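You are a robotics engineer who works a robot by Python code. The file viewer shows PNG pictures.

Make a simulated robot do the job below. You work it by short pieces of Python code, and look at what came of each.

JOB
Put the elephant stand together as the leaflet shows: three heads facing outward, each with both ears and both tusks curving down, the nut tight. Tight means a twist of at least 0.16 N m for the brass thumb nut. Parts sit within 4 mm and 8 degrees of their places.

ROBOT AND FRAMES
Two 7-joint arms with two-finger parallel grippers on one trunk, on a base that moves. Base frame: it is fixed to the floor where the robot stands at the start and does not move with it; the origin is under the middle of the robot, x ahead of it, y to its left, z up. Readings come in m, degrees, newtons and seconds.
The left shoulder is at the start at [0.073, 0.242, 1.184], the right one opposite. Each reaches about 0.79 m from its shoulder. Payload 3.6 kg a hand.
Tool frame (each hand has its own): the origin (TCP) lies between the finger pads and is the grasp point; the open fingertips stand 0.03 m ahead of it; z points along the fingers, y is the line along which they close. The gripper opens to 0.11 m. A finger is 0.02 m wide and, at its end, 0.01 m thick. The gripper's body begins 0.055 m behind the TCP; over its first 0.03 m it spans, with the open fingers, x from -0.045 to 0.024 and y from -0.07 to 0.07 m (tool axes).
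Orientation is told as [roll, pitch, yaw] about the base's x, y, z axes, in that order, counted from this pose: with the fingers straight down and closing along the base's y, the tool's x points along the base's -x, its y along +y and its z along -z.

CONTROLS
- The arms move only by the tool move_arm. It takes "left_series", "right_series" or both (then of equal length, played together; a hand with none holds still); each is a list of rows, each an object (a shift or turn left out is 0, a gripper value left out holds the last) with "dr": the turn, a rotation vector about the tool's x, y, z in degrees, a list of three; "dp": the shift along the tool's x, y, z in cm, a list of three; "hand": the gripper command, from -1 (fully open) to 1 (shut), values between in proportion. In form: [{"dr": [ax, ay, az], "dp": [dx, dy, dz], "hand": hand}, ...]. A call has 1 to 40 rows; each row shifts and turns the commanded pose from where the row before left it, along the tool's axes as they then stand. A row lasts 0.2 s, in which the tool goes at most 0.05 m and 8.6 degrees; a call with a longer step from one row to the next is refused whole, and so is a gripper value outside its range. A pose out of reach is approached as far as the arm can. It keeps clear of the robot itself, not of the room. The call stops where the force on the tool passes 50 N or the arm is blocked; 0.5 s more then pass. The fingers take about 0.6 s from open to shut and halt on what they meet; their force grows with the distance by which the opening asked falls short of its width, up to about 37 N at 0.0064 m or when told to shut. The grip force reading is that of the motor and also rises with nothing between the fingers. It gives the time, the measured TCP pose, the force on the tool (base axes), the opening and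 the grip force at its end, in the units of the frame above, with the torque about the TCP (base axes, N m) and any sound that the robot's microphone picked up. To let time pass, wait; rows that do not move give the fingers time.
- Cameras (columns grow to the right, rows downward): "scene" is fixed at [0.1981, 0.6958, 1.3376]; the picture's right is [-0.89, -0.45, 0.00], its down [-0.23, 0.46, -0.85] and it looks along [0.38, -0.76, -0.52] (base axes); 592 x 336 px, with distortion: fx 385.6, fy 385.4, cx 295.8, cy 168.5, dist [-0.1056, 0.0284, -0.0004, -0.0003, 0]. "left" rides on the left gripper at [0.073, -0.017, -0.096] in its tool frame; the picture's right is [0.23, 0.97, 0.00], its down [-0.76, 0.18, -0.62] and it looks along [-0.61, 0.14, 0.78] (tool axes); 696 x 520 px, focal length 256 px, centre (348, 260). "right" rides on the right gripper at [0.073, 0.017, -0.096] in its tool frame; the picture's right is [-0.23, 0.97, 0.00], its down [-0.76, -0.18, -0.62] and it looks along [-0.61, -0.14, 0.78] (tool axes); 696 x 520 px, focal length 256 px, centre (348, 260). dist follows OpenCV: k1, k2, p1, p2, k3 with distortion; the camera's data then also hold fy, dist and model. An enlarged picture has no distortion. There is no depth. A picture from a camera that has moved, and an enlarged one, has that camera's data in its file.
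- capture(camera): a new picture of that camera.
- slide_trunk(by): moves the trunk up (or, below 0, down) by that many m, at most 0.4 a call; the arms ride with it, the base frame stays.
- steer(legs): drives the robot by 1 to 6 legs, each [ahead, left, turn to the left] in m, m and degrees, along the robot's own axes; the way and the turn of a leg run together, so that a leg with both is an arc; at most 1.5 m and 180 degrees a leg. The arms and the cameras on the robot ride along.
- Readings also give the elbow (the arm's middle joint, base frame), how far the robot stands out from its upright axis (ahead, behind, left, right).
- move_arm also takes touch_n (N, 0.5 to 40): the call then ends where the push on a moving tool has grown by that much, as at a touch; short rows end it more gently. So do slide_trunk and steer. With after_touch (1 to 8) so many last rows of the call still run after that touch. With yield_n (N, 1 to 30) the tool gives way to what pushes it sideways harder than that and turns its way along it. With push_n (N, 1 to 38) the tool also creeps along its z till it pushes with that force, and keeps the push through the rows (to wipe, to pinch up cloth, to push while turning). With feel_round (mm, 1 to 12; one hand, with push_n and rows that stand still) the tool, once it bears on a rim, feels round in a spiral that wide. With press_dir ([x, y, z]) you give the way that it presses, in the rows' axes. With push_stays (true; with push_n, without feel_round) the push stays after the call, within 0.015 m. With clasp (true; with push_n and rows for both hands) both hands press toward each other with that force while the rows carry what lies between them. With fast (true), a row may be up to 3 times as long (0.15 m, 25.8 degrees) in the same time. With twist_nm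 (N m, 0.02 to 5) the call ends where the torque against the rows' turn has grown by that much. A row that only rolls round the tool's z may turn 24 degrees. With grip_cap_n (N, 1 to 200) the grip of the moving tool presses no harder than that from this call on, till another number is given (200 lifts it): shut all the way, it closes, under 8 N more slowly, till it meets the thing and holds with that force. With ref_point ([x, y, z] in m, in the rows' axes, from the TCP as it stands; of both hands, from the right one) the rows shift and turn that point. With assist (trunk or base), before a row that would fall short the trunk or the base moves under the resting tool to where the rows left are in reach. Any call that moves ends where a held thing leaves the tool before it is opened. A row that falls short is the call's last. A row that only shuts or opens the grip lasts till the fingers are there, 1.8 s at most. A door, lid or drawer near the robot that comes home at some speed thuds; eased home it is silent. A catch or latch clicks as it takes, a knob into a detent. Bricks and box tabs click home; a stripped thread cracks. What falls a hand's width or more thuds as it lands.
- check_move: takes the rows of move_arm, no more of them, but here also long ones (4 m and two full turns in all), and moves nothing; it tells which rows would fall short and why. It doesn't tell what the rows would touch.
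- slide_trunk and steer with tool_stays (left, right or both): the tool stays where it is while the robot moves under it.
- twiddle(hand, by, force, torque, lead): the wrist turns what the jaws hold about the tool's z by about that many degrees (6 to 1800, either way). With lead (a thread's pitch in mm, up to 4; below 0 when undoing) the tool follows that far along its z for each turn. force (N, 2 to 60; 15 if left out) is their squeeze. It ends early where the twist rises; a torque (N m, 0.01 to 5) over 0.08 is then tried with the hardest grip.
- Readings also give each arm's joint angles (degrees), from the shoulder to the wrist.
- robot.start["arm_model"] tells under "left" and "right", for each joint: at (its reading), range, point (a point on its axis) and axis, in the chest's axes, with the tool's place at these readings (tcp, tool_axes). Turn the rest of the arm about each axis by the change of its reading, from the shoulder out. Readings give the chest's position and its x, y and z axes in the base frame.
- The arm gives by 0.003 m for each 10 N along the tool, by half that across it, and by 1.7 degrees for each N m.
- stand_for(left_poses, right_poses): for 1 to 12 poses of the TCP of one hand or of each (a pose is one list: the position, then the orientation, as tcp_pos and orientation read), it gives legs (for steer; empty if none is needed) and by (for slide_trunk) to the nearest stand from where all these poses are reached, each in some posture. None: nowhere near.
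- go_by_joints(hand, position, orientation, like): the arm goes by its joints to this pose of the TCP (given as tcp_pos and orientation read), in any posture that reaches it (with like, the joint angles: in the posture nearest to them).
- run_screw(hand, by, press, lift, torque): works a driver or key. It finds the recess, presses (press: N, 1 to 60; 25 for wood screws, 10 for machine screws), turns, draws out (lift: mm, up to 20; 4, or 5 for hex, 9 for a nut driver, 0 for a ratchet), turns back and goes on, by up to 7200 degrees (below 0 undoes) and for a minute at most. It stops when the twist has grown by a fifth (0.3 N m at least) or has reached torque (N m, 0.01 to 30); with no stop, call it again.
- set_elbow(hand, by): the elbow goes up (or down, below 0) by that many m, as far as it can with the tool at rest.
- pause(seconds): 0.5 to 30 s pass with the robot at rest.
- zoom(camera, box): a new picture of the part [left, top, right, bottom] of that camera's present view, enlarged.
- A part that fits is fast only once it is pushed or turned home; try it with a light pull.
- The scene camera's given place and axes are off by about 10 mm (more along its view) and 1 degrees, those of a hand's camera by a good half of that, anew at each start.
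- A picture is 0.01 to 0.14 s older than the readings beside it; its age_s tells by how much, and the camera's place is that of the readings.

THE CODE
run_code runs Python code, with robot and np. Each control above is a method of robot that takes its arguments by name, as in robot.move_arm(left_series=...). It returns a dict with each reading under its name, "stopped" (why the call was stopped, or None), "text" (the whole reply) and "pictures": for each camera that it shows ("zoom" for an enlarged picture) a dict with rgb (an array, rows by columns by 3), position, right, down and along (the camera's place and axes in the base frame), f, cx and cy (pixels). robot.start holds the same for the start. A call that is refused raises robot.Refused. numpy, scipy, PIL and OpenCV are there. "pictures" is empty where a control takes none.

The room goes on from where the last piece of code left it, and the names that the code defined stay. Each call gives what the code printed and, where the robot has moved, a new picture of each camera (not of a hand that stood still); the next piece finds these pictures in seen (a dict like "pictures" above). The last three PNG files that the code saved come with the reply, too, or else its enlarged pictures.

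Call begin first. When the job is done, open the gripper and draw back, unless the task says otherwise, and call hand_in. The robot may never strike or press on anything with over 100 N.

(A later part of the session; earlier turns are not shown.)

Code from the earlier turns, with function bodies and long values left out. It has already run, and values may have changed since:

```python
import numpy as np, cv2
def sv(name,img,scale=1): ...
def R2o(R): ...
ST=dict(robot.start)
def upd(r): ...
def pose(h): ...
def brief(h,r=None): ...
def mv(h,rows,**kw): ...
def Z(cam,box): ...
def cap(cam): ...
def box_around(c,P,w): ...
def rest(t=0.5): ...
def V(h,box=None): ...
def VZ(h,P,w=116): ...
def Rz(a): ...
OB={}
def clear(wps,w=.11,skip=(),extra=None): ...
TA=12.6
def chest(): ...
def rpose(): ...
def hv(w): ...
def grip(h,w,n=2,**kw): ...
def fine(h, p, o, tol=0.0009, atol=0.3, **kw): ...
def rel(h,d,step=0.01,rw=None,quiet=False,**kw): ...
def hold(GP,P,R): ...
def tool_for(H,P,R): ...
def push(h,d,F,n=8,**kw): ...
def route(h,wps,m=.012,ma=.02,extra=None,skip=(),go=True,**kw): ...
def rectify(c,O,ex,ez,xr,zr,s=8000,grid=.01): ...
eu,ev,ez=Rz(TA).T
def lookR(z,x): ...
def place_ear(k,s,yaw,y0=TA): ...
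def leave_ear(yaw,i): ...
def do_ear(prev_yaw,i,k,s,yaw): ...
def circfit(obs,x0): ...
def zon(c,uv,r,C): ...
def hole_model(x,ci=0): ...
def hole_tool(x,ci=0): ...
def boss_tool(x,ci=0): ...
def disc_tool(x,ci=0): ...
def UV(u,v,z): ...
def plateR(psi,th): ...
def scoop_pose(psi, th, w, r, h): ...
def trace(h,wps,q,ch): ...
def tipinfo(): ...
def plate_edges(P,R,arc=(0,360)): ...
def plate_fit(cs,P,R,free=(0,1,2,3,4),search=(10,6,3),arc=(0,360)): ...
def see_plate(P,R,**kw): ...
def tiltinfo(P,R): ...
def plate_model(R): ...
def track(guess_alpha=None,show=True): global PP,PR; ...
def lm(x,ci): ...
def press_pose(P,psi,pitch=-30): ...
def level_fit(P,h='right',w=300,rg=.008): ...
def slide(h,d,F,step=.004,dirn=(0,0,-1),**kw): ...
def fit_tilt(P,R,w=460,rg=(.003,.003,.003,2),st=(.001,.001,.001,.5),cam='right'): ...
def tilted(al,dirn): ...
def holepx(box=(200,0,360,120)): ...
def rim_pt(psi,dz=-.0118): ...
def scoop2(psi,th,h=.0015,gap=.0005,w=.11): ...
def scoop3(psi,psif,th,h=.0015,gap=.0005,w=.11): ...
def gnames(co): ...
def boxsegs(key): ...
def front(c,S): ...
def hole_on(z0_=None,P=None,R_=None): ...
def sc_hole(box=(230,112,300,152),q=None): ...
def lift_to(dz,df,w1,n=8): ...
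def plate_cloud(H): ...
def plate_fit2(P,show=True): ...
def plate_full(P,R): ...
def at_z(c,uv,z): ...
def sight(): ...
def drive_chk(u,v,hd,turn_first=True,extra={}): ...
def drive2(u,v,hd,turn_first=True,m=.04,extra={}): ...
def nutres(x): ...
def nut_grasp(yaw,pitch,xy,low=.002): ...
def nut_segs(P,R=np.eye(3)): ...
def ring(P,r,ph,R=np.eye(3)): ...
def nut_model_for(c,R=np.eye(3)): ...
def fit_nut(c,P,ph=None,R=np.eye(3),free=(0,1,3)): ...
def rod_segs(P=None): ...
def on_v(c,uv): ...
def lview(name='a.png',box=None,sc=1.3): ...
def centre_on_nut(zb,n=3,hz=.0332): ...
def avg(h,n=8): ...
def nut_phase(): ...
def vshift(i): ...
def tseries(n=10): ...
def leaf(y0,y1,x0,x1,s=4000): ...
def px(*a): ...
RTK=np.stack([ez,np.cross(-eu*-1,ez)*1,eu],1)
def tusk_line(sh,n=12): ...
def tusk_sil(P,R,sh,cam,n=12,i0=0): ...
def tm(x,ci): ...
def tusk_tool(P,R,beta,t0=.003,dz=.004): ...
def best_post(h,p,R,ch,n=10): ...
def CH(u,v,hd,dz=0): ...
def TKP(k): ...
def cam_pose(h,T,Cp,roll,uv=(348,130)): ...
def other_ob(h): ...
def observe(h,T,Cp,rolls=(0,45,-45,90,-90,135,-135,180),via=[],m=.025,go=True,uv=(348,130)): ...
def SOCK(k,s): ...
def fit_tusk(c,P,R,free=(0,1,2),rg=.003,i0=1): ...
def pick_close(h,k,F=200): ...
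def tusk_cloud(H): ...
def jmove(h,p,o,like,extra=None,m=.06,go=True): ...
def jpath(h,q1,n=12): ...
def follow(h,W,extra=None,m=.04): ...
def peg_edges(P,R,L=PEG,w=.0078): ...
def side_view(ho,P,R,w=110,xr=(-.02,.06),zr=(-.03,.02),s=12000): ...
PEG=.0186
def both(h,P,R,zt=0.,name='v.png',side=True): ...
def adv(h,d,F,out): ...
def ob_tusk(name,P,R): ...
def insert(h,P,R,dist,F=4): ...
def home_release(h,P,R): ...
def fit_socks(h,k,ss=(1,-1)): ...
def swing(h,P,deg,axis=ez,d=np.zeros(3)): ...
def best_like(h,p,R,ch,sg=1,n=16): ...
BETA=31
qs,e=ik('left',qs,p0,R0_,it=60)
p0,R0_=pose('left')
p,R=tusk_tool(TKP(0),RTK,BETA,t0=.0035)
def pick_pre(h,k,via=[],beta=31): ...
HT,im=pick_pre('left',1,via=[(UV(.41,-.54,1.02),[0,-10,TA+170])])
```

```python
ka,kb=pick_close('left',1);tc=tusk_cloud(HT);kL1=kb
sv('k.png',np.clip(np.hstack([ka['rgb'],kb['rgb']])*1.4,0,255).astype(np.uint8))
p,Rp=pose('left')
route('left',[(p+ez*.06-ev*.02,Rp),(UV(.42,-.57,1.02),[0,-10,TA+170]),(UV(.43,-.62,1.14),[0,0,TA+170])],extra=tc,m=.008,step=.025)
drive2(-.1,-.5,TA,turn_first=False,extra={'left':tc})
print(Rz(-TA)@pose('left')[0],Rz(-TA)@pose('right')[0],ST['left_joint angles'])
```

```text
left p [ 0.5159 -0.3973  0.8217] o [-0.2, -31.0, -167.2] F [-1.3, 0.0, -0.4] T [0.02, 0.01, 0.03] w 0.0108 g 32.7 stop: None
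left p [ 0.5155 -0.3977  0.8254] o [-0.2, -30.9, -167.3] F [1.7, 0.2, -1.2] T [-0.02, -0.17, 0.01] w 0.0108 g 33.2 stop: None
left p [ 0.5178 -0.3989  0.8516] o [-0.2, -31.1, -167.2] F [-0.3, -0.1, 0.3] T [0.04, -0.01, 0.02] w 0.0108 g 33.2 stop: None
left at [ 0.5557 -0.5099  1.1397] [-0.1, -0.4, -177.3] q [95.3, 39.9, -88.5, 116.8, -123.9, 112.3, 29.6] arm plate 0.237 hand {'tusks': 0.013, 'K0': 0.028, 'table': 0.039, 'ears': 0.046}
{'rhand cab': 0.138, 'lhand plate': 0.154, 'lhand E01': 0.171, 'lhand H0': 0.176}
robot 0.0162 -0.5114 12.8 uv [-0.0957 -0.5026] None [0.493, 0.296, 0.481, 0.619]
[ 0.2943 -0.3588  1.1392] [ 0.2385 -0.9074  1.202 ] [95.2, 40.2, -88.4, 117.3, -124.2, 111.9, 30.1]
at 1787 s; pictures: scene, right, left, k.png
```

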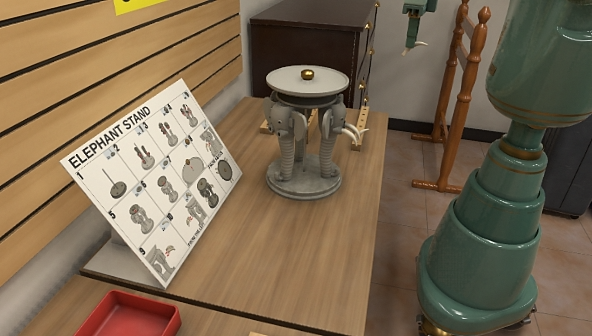

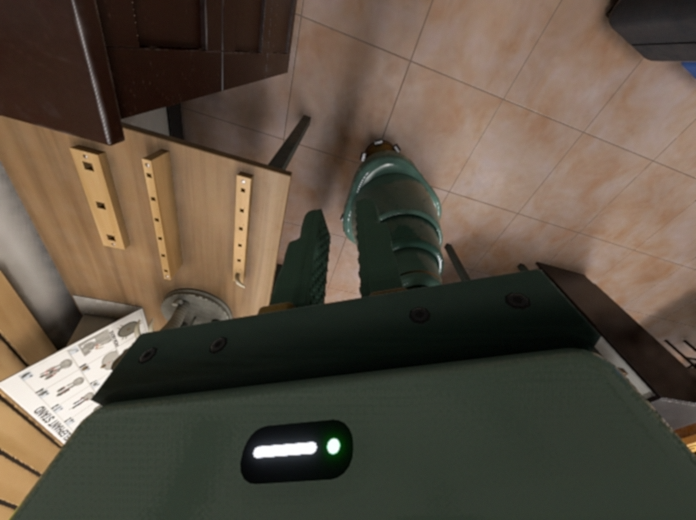

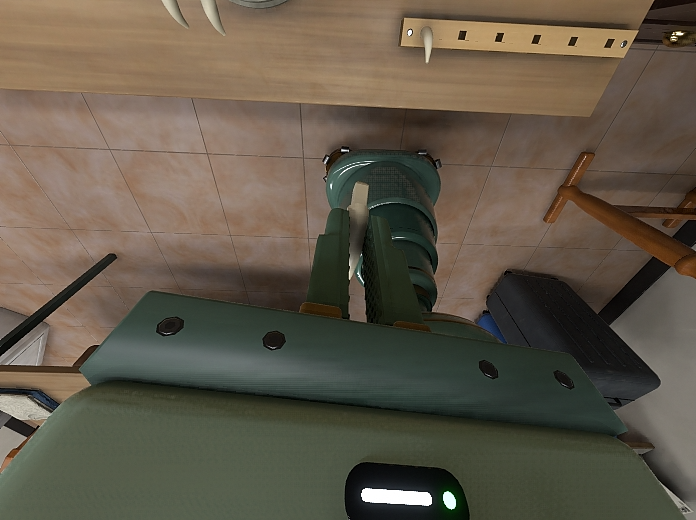

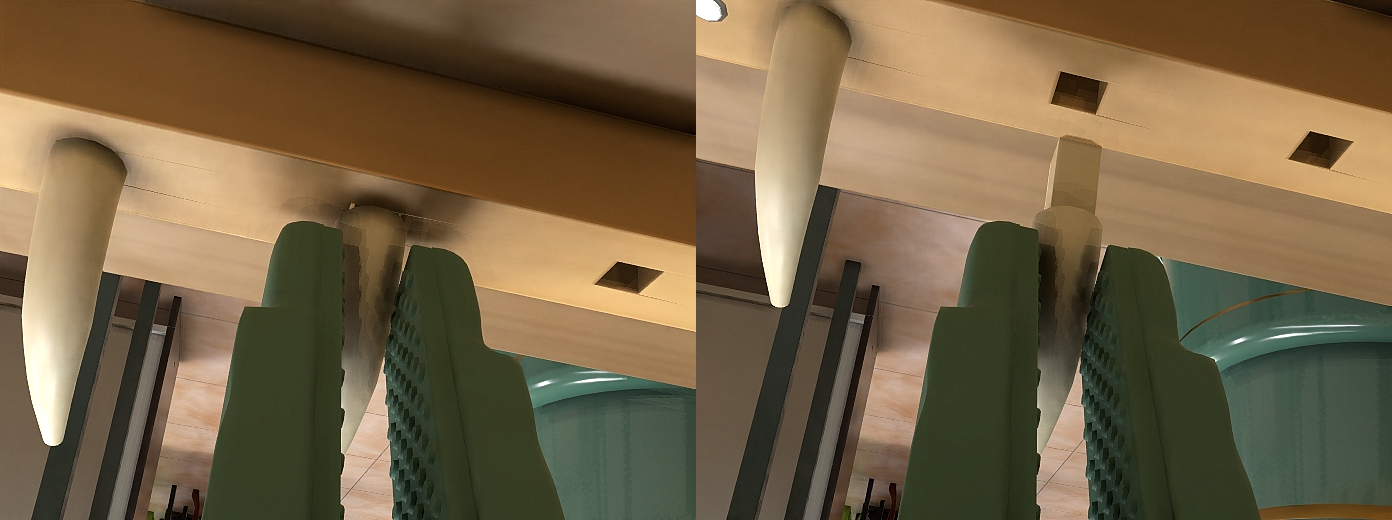

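```python
p,Rp=pose('left');Pt=p+Rp@HT[0];Rt=Rp@HT[1];print(Rt[:,1])
sg=1 if Rt[:,1]@ev<0 else -1
b=observe('right',Pt,Pt+sg*Rt[:,1]*.3,uv=(348,120),rolls=(0,45,-45,90,-90,135,-135,180))
def inspect_hand(h,H,w=110):
    ho='left' if h=='right' else 'right';rest(1);p,Rp=V(h)['tcp'];z=VZ(ho,p+Rp@H[0],w);return z,p,Rp
z,p,Rp=inspect_hand('left',HT);Pt=p+Rp@HT[0];Rt=Rp@HT[1]
sv('s.png',rectify(z,Pt,Rt[:,0],Rt[:,2],(-.025,.045),(-.035,.02),s=14000,grid=.005))
```

```text
[ 0.0334 -0.9994 -0.0005]
[(np.float64(0.078), -135), (np.float64(0.05), 180), (np.float64(0.028), -90), (np.float64(0.02), 135)]
right at [ 0.4292 -0.4716  1.129 ] [83.2, -44.1, 15.0] q [17.9, 7.2, -6.3, 108.5, -121.0, 98.9, 138.5] arm cab 0.151 hand {'other': 0.084, 'cab': 0.131, 'plate': 0.264, 'E1-1': 0.275}
at 1791 s; pictures: scene, right, s.png
```

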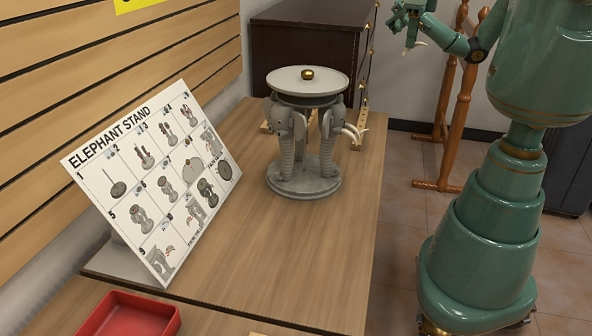

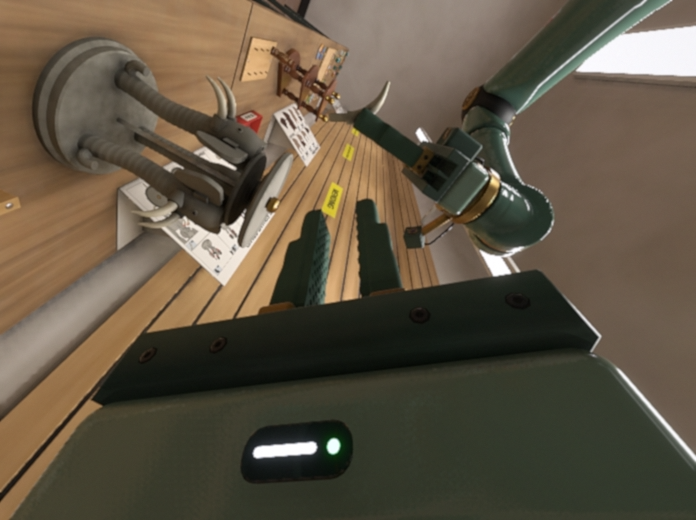

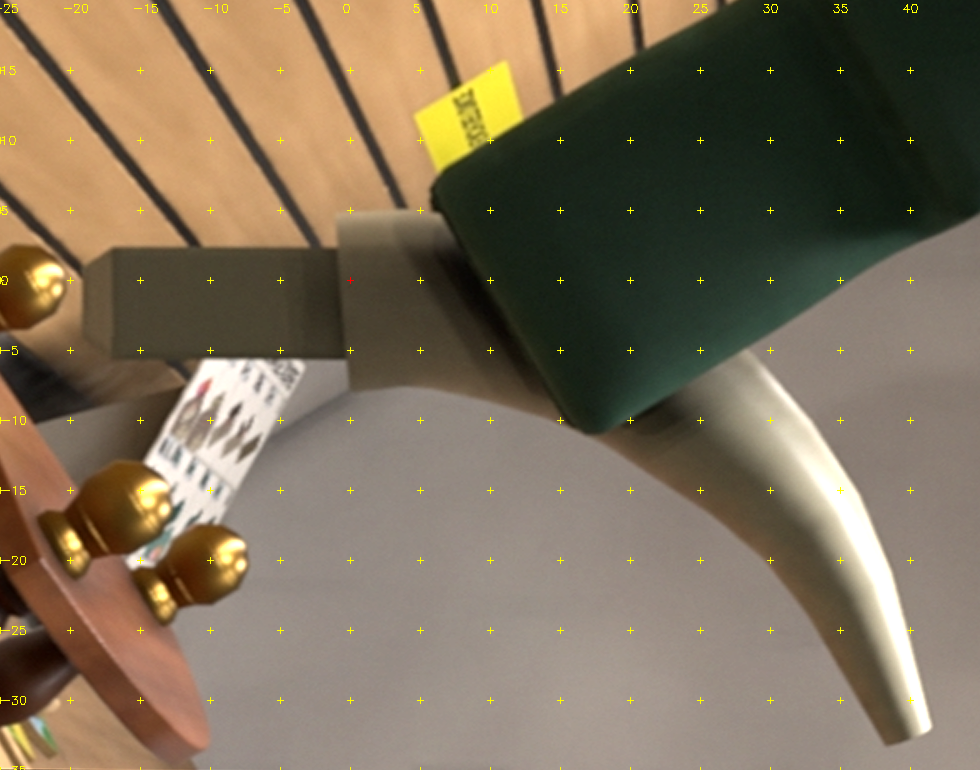

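```python
for h in ('left','right'): brief(h)
print(rpose(), HT)
for s in (-1,1):
    P,R=SOCK(2,s);pI,RI=tool_for(HT,P,R);print(s,P,Rz(-TA)@P,pI,R2o(RI))
    for st in [(.07,-.05,-35),(.07,0,-45),(.05,0,-35),(.05,.05,-45),(.07,-.1,-30)]:
        print(st,best_like('left',pI,RI,CH(*st)), best_like('left',pI+R[:,0]*.04+ez*.03,RI,CH(*st)))
```

```text
left p [ 0.3668 -0.2858  1.1396] o [0.1, 0.2, -177.9] F [0.1, -0.3, -0.3] T [-0.02, -0.01, 0.01] w 0.0108 g 33.2 stop: None
right p [ 0.4292 -0.4716  1.1291] o [83.0, -44.2, 15.1] F [-0.4, -0.2, -0.1] T [0.02, 0.04, -0.04] w 0.0182 g 0.2 stop: None
[ 0.0164 -0.5116 12.9   ] (array([0.0079, 0.    , 0.0369]), array([[-0.5134, -0.0033,  0.8582],
       [-0.0012,  1.    ,  0.0031],
       [-0.8582,  0.0005, -0.5134]]))
-1 [ 0.618  -0.0226  0.9336] [ 0.5982 -0.1568  0.9336] [0.6324 0.0101 0.9458] [ 0.3438 59.1102 66.633 ]
(0.07, -0.05, -35) (0.067, 'leaflet', [36, 27, -12, 55, -131, 115, -135], 33) (0.061, 'leaflet', [42, 39, -31, 55, -107, 108, -132], 40)
(0.07, 0, -45) (0.067, 'leaflet', [27, 36, -13, 64, -114, 102, -123], 49) (0.061, 'leaflet', [30, 45, -20, 64, -104, 101, -124], 48)
(0.05, 0, -35) (0.067, 'leaflet', [51, 25, -36, 36, -110, 103, -136], 34) (0.061, 'leaflet', [52, 29, -30, 37, -117, 112, -139], 33)
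(0.05, 0.05, -45) (0.067, 'leaflet', [45, 38, -43, 49, -91, 90, -125], 47) (0.061, 'leaflet', [49, 45, -51, 50, -82, 91, -126], 46)
(0.07, -0.1, -30) (0.067, 'leaflet', [42, 33, -33, 52, -111, 109, -136], 36) (0.061, 'leaflet', [52, 42, -53, 49, -91, 105, -139], 33)
1 [ 0.5858 -0.0084  0.9336] [ 0.5699 -0.136   0.9336] [0.6002 0.0243 0.9458] [ 0.3438 59.1102 66.633 ]
(0.07, -0.05, -35) (0.091, 'leaflet', [36, 44, -41, 68, -92, 91, -123], 49) (0.086, 'leaflet', [37, 48, -38, 67, -93, 98, -126], 46)
(0.07, 0, -45) (0.092, 'leaflet', [20, 43, -17, 75, -103, 93, -117], 55) (0.086, 'leaflet', [19, 45, -9, 75, -108, 103, -120], 52)
(0.05, 0, -35) (0.091, 'leaflet', [40, 31, -32, 55, -108, 100, -126], 46) (0.086, 'leaflet', [48, 41, -48, 56, -91, 97, -127], 45)
(0.05, 0.05, -45) (0.091, 'leaflet', [30, 34, -16, 63, -114, 99, -120], 50) (0.086, 'leaflet', [30, 38, -13, 65, -114, 105, -122], 50)
(0.07, -0.1, -30) (0.091, 'leaflet', [33, 38, -30, 65, -108, 105, -131], 41) (0.086, 'leaflet', [36, 42, -29, 63, -108, 112, -134], 38)
at 1791 s; pictures: none, as the robot has not moved
```

```python
x,y,hd=rpose()
def RB(a,b,z):
    x,y,hd=rpose();return np.array([x,y,0])+Rz(hd)@[a,b,z]
other_ob('right')
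pk=(RB(.33,-.40,1.2),[0,0,hd+120])
p,R=pose('right')
for w in ([pk],[(p+Rz(hd)@[-.0,-.12,.06],R),pk],[(p+Rz(hd)@[-.0,-.12,.06],[50,-30,60]),pk]):
    route('right',w,go=False)
OB.pop('other',None)
for tf in (True,False): print(drive_chk(.07,-.05,TA-35,tf,{'left':tc}))
```

```text
{'other': 0.084, 'cab': 0.131, 'plate': 0.265, 'E1-1': 0.275} ({'cab': 0.15, 'other': 0.28, 'table': 0.3}, array([  65.,   83.,  -43.,  123., -134.,  136.,   48.]), np.float64(0.0)) every row is in reach
{'other': 0.084, 'cab': 0.131, 'plate': 0.265, 'E1-1': 0.275} ({'cab': 0.147, 'other': 0.282, 'table': 0.296}, array([  63.,   83.,  -42.,  123., -135.,  137.,   48.]), np.float64(0.0)) every row is in reach
{'other': 0.084, 'cab': 0.131, 'plate': 0.265, 'E1-1': 0.275} ({'cab': 0.151, 'other': 0.277, 'table': 0.299}, array([  74.,   84.,  -54.,  123., -132.,  134.,   50.]), np.float64(0.0)) every row is in reach
{'lhand plate': 0.039, 'lhand nut': 0.049, 'lhand rod': 0.064, 'lhand boss': 0.072}
{'rhand plate': -0.01, 'rhand nut': 0.008, 'rhand rod': 0.023, 'rarm plate': 0.029}
at 1791 s; pictures: scene
```

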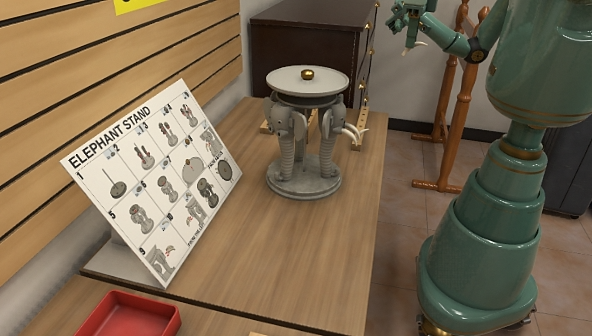

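```python
other_ob('right')
pk=(RB(.37,-.42,1.2),[0,0,hd+110])
route('right',[(p+Rz(hd)@[-.0,-.10,.05],R),pk])
OB.pop('other',None)
pl,Rl=pose('left')
route('left',[(pl+ez*.05+Rz(hd)@[0.0,.08,0],Rl)],extra=tc,go=False)
for tf in (True,False): print(drive_chk(.07,-.05,TA-35,tf,{'left':tc}))
```

```text
right at [ 0.47   -0.8392  1.1976] [-0.1, 0.3, 122.8] q [71.1, 78.4, -49.8, 113.2, -140.3, 139.1, 50.3] arm cab 0.342 hand {'other': 0.084, 'cab': 0.131, 'plate': 0.265, 'E1-1': 0.275}
{'plate': 0.148, 'E01': 0.171, 'H0': 0.173, 'disc': 0.186} ({'plate': 0.284, 'nut': 0.315, 'H0': 0.323}, array([ 103.,   53.,  -89.,  118., -120.,  117.,   16.]), np.float64(0.0)) every row is in reach
{'lhand plate': 0.039, 'lhand nut': 0.049, 'lhand rod': 0.064, 'lhand boss': 0.072}
{'lhand plate': 0.039, 'lhand nut': 0.053, 'lhand rod': 0.068, 'lhand disc': 0.075}
at 1796 s; pictures: scene, right
```

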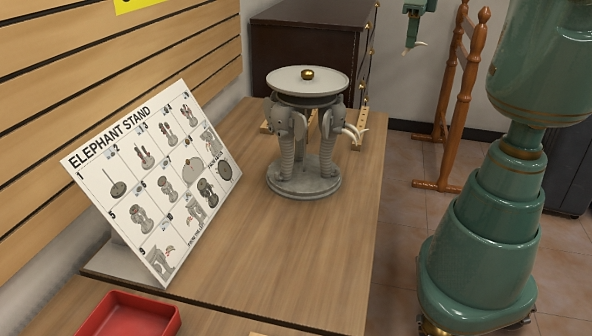

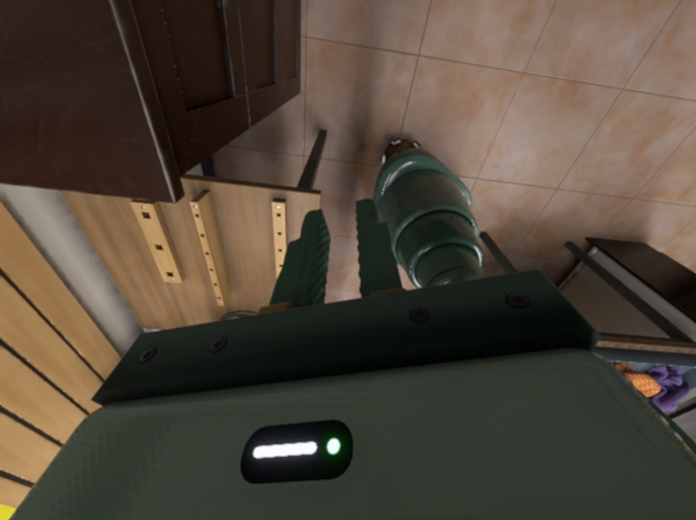

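```python
pl,Rl=pose('left')
route('left',[(pl+ez*.05+Rz(hd)@[0.03,.08,0],Rl)],extra=tc)
for tf in (True,False): print(drive_chk(.07,-.05,TA-35,tf,{'left':tc}))
```

```text
left at [ 0.3744 -0.1997  1.188 ] [0.1, 0.2, -177.9] q [103.4, 51.1, -89.8, 112.2, -120.1, 116.5, 11.9] arm plate 0.305 hand {'plate': 0.129, 'H0': 0.161, 'E01': 0.167, 'disc': 0.171}
{'lhand nut': 0.068, 'lhand rod': 0.078, 'lhand plate': 0.088, 'lhand boss': 0.109}
{'lhand plate': 0.089, 'lhand nut': 0.114, 'lhand disc': 0.129, 'lhand rod': 0.129}
at 1797 s; pictures: scene, left
```

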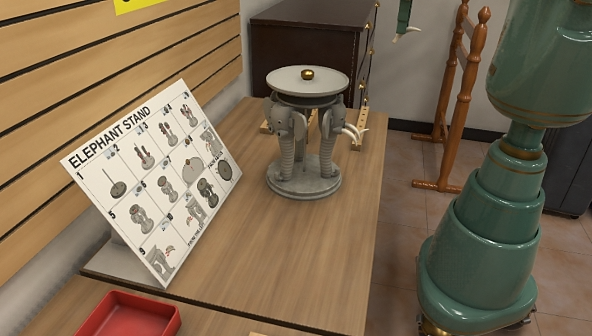

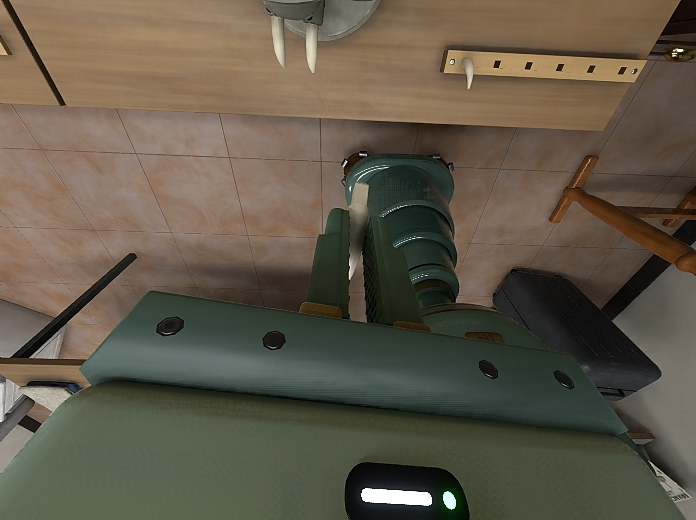

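```python
r=drive2(.07,-.05,TA-35,turn_first=False,extra={'left':tc})
print(rpose(),Rz(-TA)@np.r_[rpose()[:2],0]);brief('left');brief('right');print(ST['left_joint angles'])
```

```text
{'lhand plate': 0.089, 'lhand nut': 0.114, 'lhand disc': 0.129, 'lhand rod': 0.129}
robot 0.0765 -0.0369 -22.7 uv [ 0.0666 -0.0527] None [0.521, 0.307, 0.529, 0.613]
[  0.0765  -0.0369 -22.7   ] [ 0.0666 -0.0527  0.    ]
left p [0.552  0.0135 1.1886] o [0.0, 0.2, 146.7] F [-0.3, -0.6, 0.0] T [-0.02, 0.03, -0.02] w 0.0108 g 33.1 stop: None
right p [ 0.2585 -0.562   1.1974] o [-0.2, 0.1, 87.4] F [0.9, -0.2, -0.1] T [0.03, 0.0, 0.02] w 0.0182 g 0.0 stop: None
[103.4, 51.0, -89.9, 112.1, -120.2, 116.5, 11.9]
at 1801 s; pictures: scene, right, left
```

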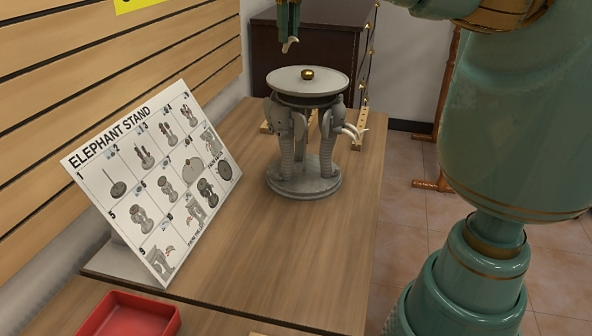

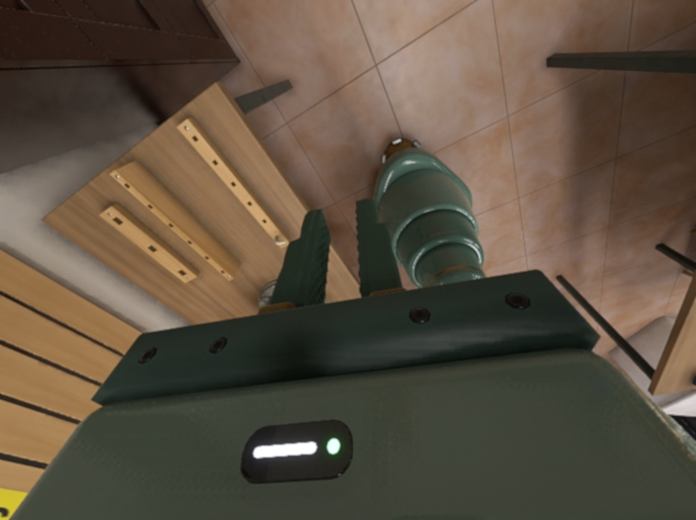

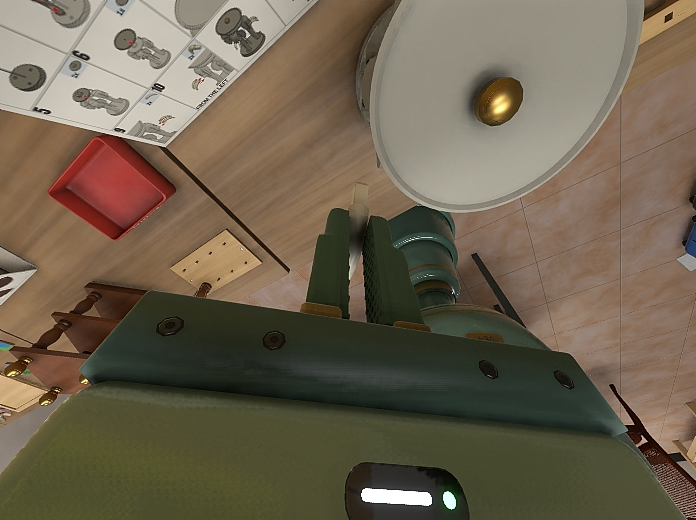

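```python
P,R=SOCK(2,-1);out=R[:,0];lat=R[:,1]
pI,RI=tool_for(HT,P,R)
w=[(np.array([.57,.09,1.15]),[0,25,105]),(pI+out*.05+lat*.03+ez*.11,RI),(pI+out*.04+lat*.0176+ez*.01,RI)]
route('left',w,extra=tc,go=False)
for i in range(3): print(clear([w[i]],.011,extra=tc))
for d,z in [(0,0),(.025,0),(.035,0),(.04,.01),(.025,.03)]: print(d,z,clear([(pI+out*d+ez*z,RI)],.0185,skip=('H2','S2')))
```

```text
{'H2': 0.018, 'plate': 0.031, 'T2': 0.035, 'S2': 0.044} ({'leaflet': 0.063, 'wall': 0.114, 'plate': 0.193}, array([  61.,   51.,  -87.,   58.,  -55.,   83., -136.]), np.float64(0.0001)) every row is in reach
{'plate': 0.088, 'H2': 0.121, 'disc': 0.13, 'E21': 0.141}
{'plate': 0.033, 'H2': 0.048, 'disc': 0.064, 'E21': 0.076}
{'H2': 0.018, 'T2': 0.035, 'S2': 0.044, 'leaflet': 0.05}
0 0 {'T2': 0.018, 'E2-1': 0.029, 'E21': 0.041, 'leaflet': 0.053}
0.025 0 {'leaflet': 0.04, 'T2': 0.042, 'E2-1': 0.054, 'E21': 0.061}
0.035 0 {'leaflet': 0.035, 'T2': 0.052, 'E2-1': 0.064, 'E21': 0.07}
0.04 0.01 {'leaflet': 0.038, 'T2': 0.059, 'E2-1': 0.069, 'E21': 0.075}
0.025 0.03 {'E2-1': 0.054, 'T2': 0.055, 'leaflet': 0.056, 'disc': 0.061}
at 1801 s; pictures: scene
```

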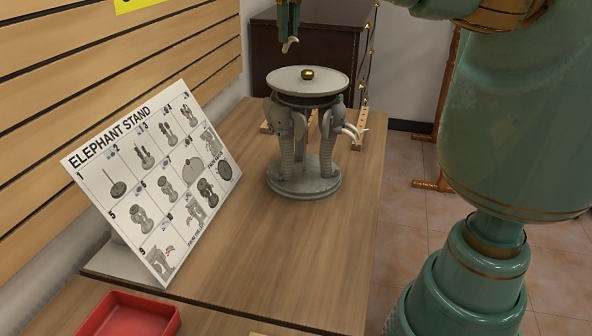

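```python
w[1]=(pI+out*.06+lat*.035+ez*.11,RI)
route('left',w[:2],extra=tc)
print(ST['left_elbow'] if 'left_elbow' in ST else [k for k in ST])
```

```text
left at [0.6228 0.0779 1.057 ] [0.5, 58.8, 66.6] q [69.0, 63.9, -83.8, 76.4, -59.0, 84.5, -123.9] arm wall 0.118 hand {'plate': 0.043, 'H2': 0.055, 'disc': 0.073, 'E21': 0.083}
[0.4516, 0.3609, 1.2444]
at 1805 s; pictures: scene, left
```

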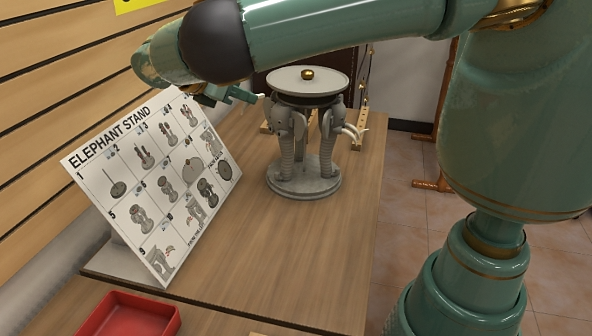

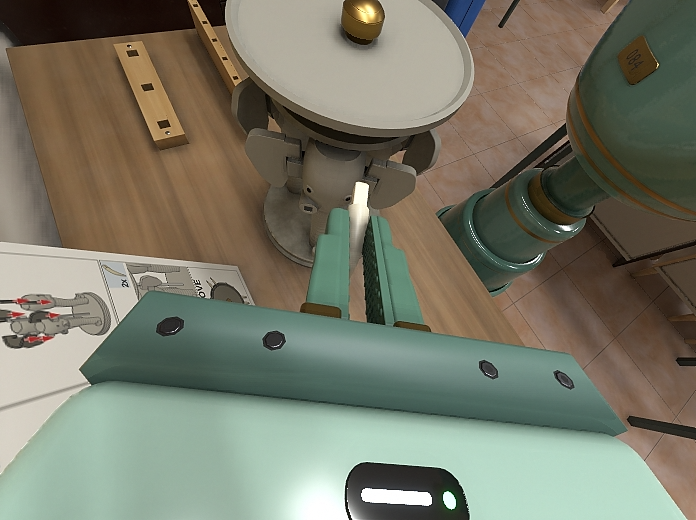

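```python
route('left',[(pI+out*.042+lat*.0176+ez*.04,RI),(pI+out*.04+lat*.0176+ez*.006,RI)],extra=tc,step=.01,touch_n=3)
rest(.7)
x,im=fit_socks('left',2);sv('v.png',im)
```

```text
left at [0.6337 0.0538 0.9506] [0.7, 59.1, 67.1] q [60.6, 50.1, -85.6, 56.9, -56.0, 83.6, -136.3] arm leaflet 0.062 hand {'H2': 0.018, 'T2': 0.034, 'plate': 0.035, 'S2': 0.044}
edgefit n 80 med 0.02 p90 0.23
socks offset [-1.45  0.74 -1.95] yaw -0.5 w 0.0086
at 1811 s; pictures: scene, left, v.png
```

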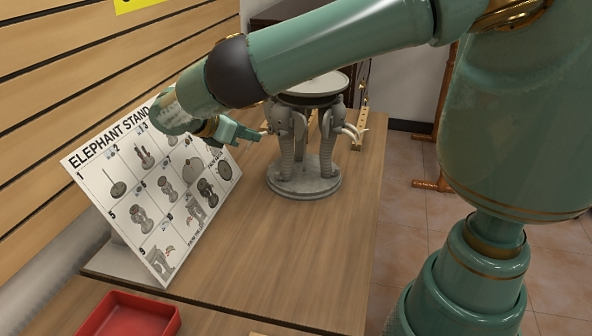

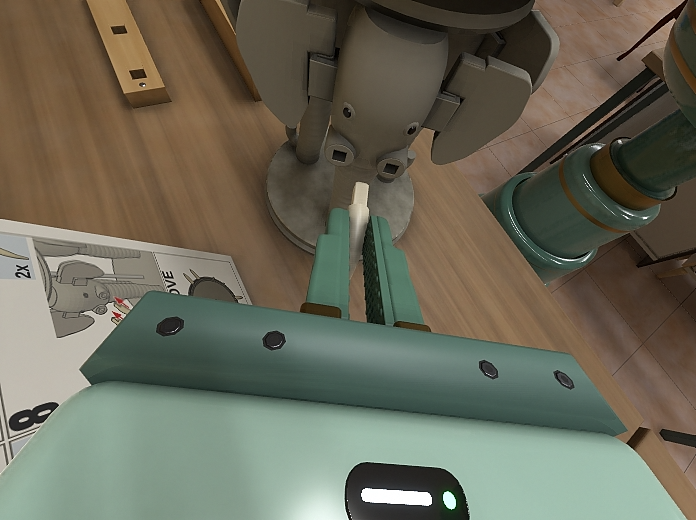

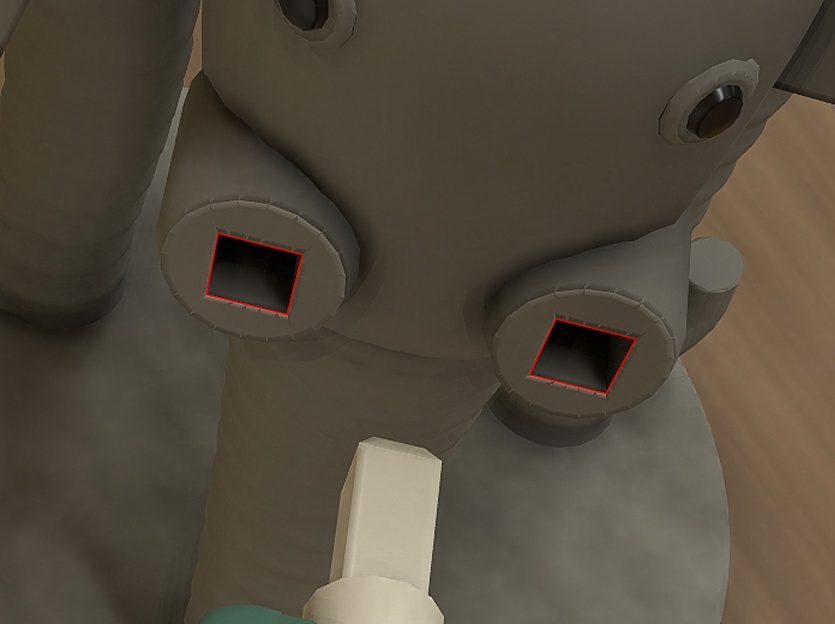

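```python
xC=x.copy()
Pm=(SOCK(2,1)[0]+SOCK(2,-1)[0])/2
for Cp in [Pm+lat*.17+out*.02,Pm+lat*.19-out*.0+ez*.02,Pm+lat*.2-out*.03+ez*.01]:
    print(Cp.round(3))
    try: b=observe('right',Pm+out*.012,Cp,via=[(RB(.36,-.15,1.12),[0,0,hd-35+110])],go=False)
    except Exception as e: print(e)
    else:
        for bb in b[:2]: print(bb[1],bb[2][-1][0],R2o(bb[2][-1][1]),bb[3],bb[4])
```

```text
[0.454 0.071 0.934]
[]
no viewpoint
[0.428 0.061 0.954]
[]
no viewpoint
[0.407 0.038 0.944]
[]
no viewpoint
at 1811 s; pictures: none, as the robot has not moved
```

```python
P=SOCK(2,-1)[0]+R@[.001,.0007,.001]
pI,RI=tool_for(HT,P,R);pI=pI+ez*.0016
route('left',[(pI+out*(PEG+.009),RI)],m=.004,extra=tc,step=.004,touch_n=2,skip=('H2','S2'))
fine('left',pI+out*(PEG+.0045),RI,tol=.0005,touch_n=2)
c=both('left',P,R,.0,side=False)
cs=cap('scene');print(cs.keys())
zs=Z('scene',box_around(cs,P+out*.012,60));sv('s.png',zs['rgb'])
```

```text
left at [0.6434 0.0361 0.9485] [0.7, 59.1, 67.0] q [61.5, 46.1, -85.6, 52.0, -56.7, 85.0, -136.8] arm leaflet 0.055 hand {'T2': 0.025, 'E2-1': 0.037, 'leaflet': 0.04, 'E21': 0.054}
fine err mm [-0.2888 -0.5537  0.7036] deg [0.12 0.03 0.23]
dict_keys(['position', 'right', 'down', 'along', 'f', 'cx', 'cy', 'fy', 'dist', 'model', 'age_s', 'rgb'])
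at 1816 s; pictures: scene, left, v.png, s.png
```

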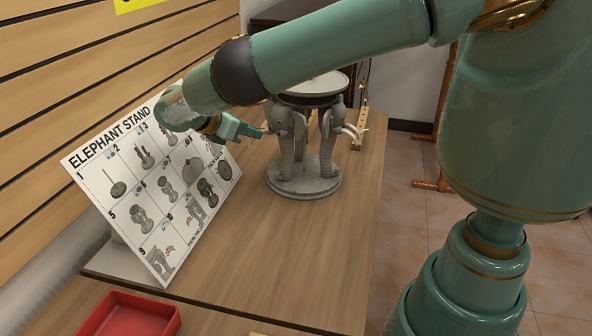

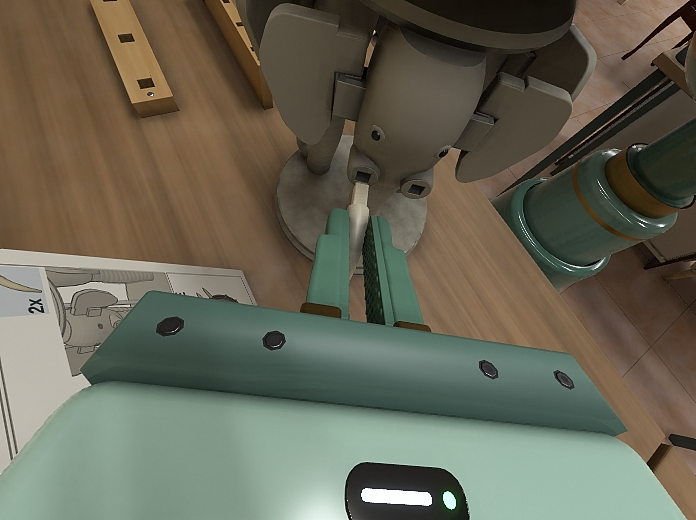

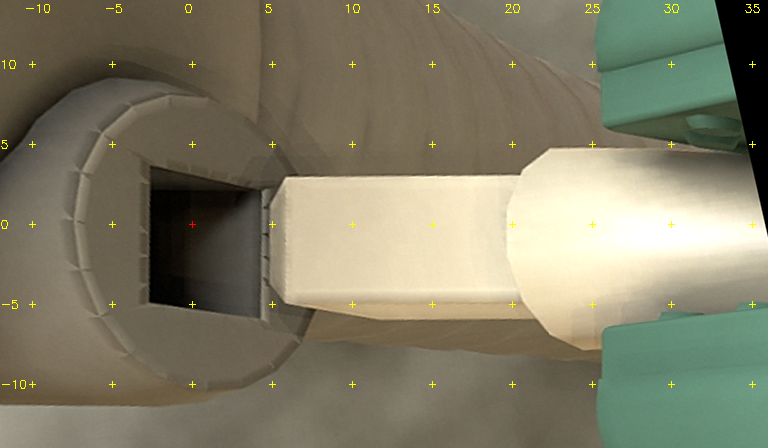

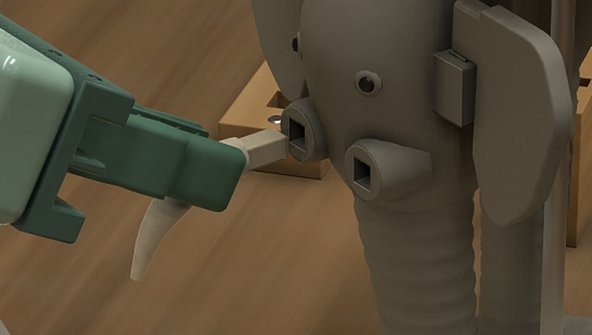

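```python
rel('left',lat*.0002,quiet=True)
r=adv('left',.008,3,out)
c=both('left',P,R,.0,side=False)
zs=Z('scene',box_around(cs,P+out*.012,60));sv('s.png',zs['rgb'])
```

```text
moved [-6.2  0.9  0.2] F(out,lat,up) [ 1.9 -0.7  1.4] T [0.02 0.06 0.08]  []
at 1820 s; pictures: scene, left, v.png, s.png
```

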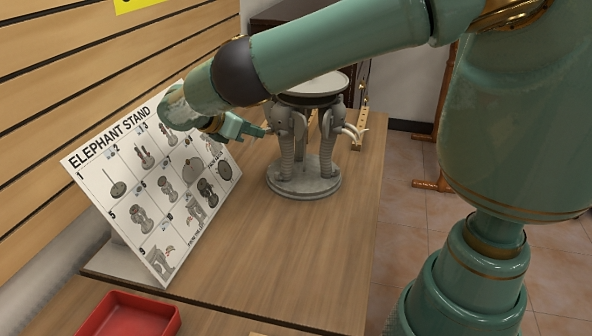

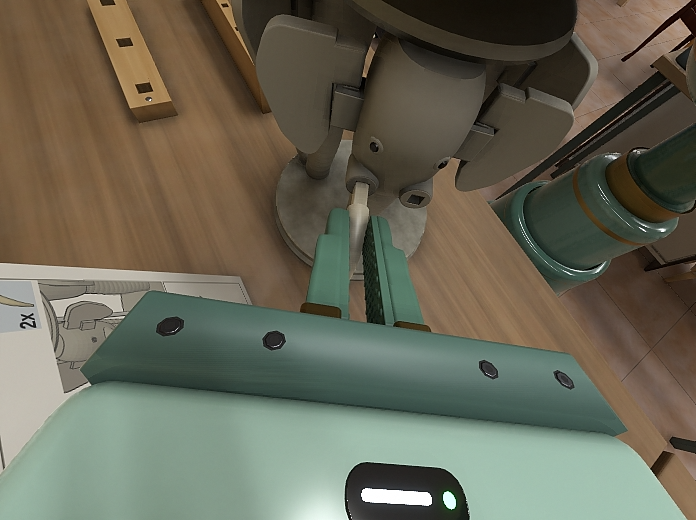

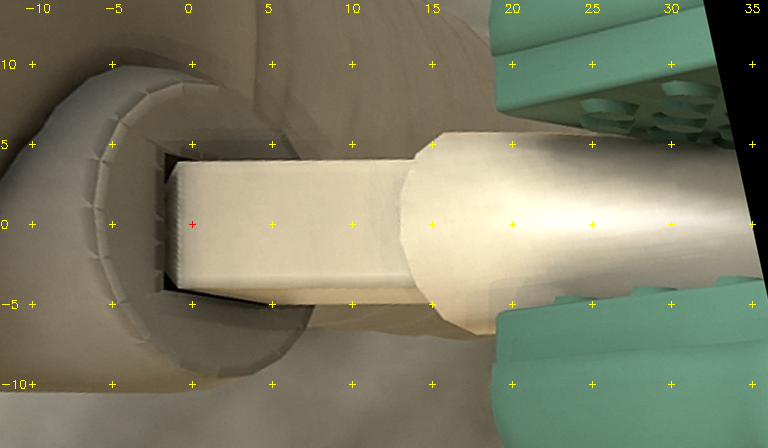

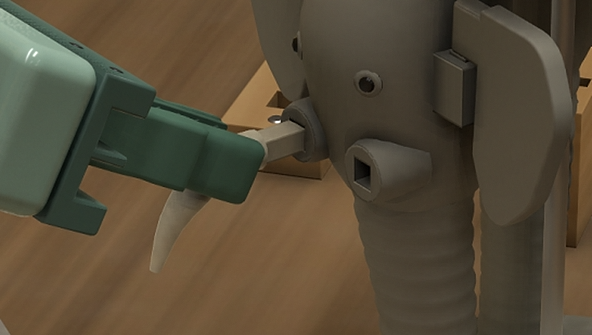

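```python
rel('left',ez*.0008,step=.001,quiet=True);rest(.6);Rr=np.stack([out,np.cross(ez,out),ez],1);print((np.array(ST['left_mean force'])@Rr).round(1))
r=adv('left',.004,3,out)
c=both('left',P,R,.0,side=False)
zs=Z('scene',box_around(cs,P+out*.012,60));sv('s.png',zs['rgb'])
```

```text
[ 1.4 -0.   1.8]
moved [-5.2 -0.6 -0.3] F(out,lat,up) [ 0.  -0.2  1.2] T [-0.04  0.09  0.01]  []
at 1823 s; pictures: scene, left, v.png, s.png
```

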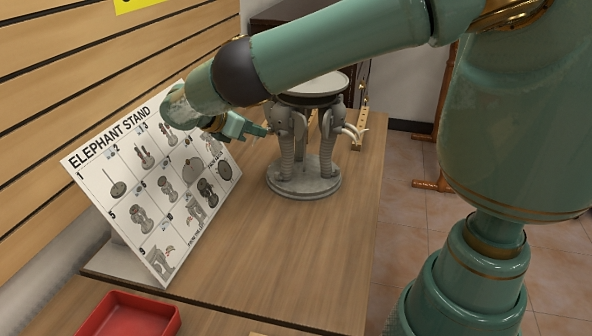

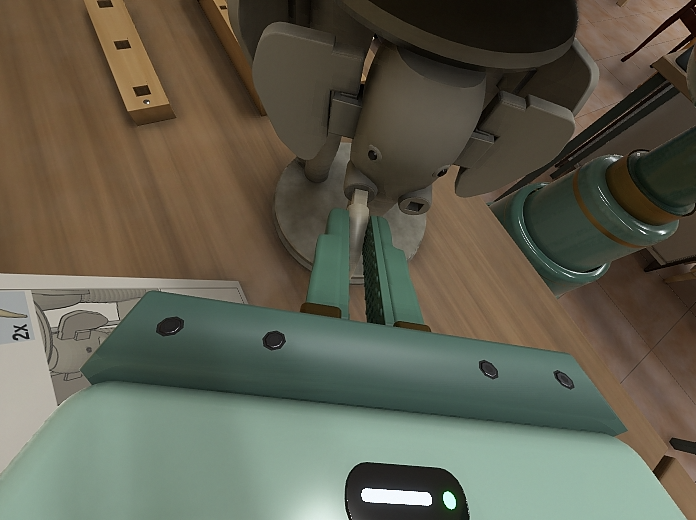

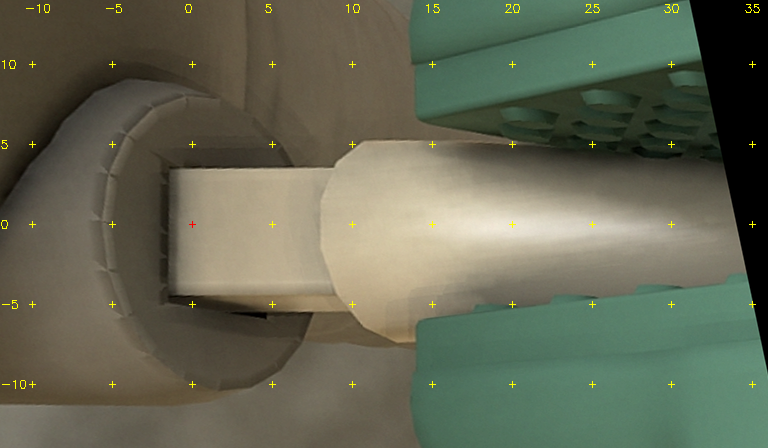

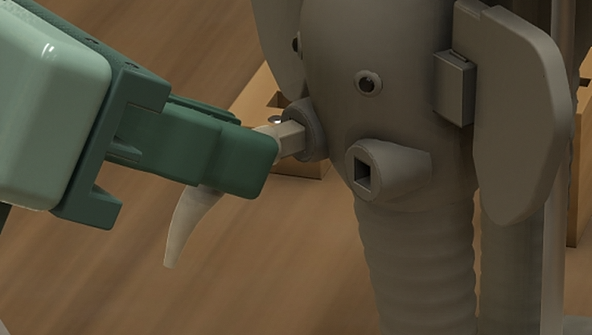

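```python
rel('left',ez*.0004,step=.001,quiet=True)
insert('left',P,R,.0115)
c=both('left',P,R,.0,side=False)
zs=Z('scene',box_around(cs,P+out*.012,60));sv('s.png',zs['rgb'])
```

```text
moved [-10.   -0.5   0.4] F(out,lat,up) [0.8 0.7 1.6] T [-0.01  0.03 -0.04]  []
moved [-1.4  0.2  0.1] F(out,lat,up) [ 2.1 -0.4  0.8] T [-0.03 -0.01  0.01] STOP []
left to go mm 0.6
at 1830 s; pictures: scene, left, v.png, s.png
```

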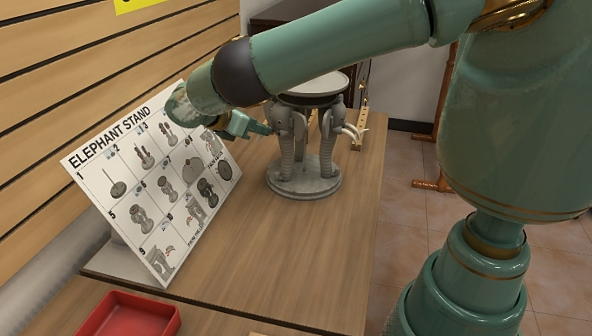

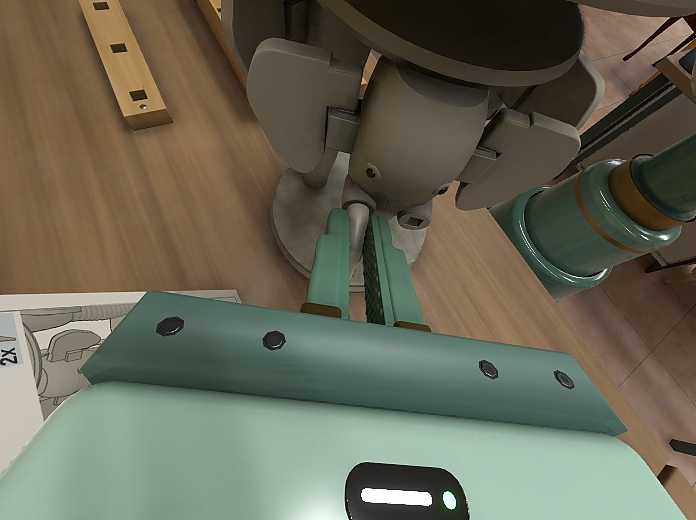

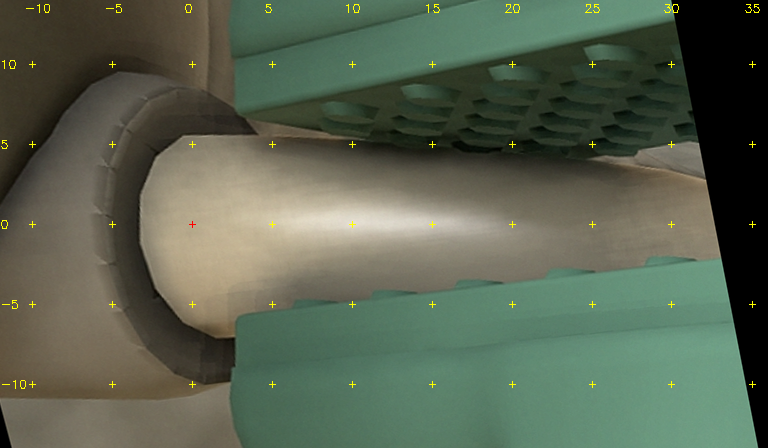

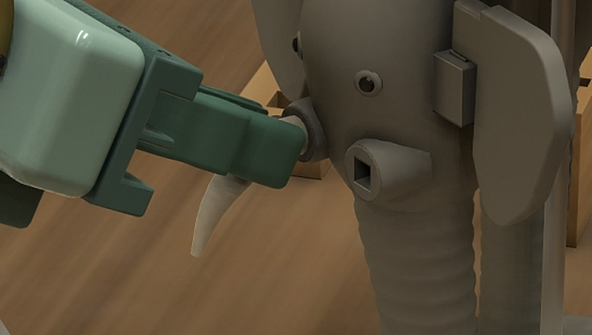

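```python
def home_release2(h,P,R):
    out=R[:,0];Rr=np.stack([out,np.cross(ez,out),ez],1)
    push(h,-out,4,n=10);print('F',(np.array(ST[h+'_mean force'])@Rr).round(1))
    mv(h,[{'hand':1},{},{}],grip_cap_n=8)
    mv(h,[{'hand':hv(.0185)},{},{},{}],grip_cap_n=200);rest(.5);print('w',ST[h+'_gripper_width'])
    rel(h,out*.01+ez*.003,step=.003,quiet=True);rel(h,out*.015+ez*.028,step=.008,touch_n=3)
pHome=V('left')['tcp']
home_release2('left',P,R);ob_tusk('U2-1',P,R)
c=both('left',P,R,.0,side=False)
zs=Z('scene',box_around(cs,P+out*.012,60));sv('s.png',zs['rgb'])
```

```text
push moved [ 0.2 -0.2 -0.1] ['stops so far: 1, the hardest at 73 N']
left p [0.6324 0.0104 0.9501] o [0.1, 58.9, 66.5] F [1.6, 4.1, 1.8] T [-0.02, 0.03, -0.02] w 0.0108 g 33.0 stop: None
F [3.7 0.  0.2]
w 0.0181
left p [0.642  0.0294 0.9797] o [0.1, 58.9, 66.5] F [0.6, -0.6, 0.1] T [-0.01, 0.0, 0.03] w 0.0181 g 0.0 stop: None
at 1838 s; pictures: scene, left, v.png, s.png
```

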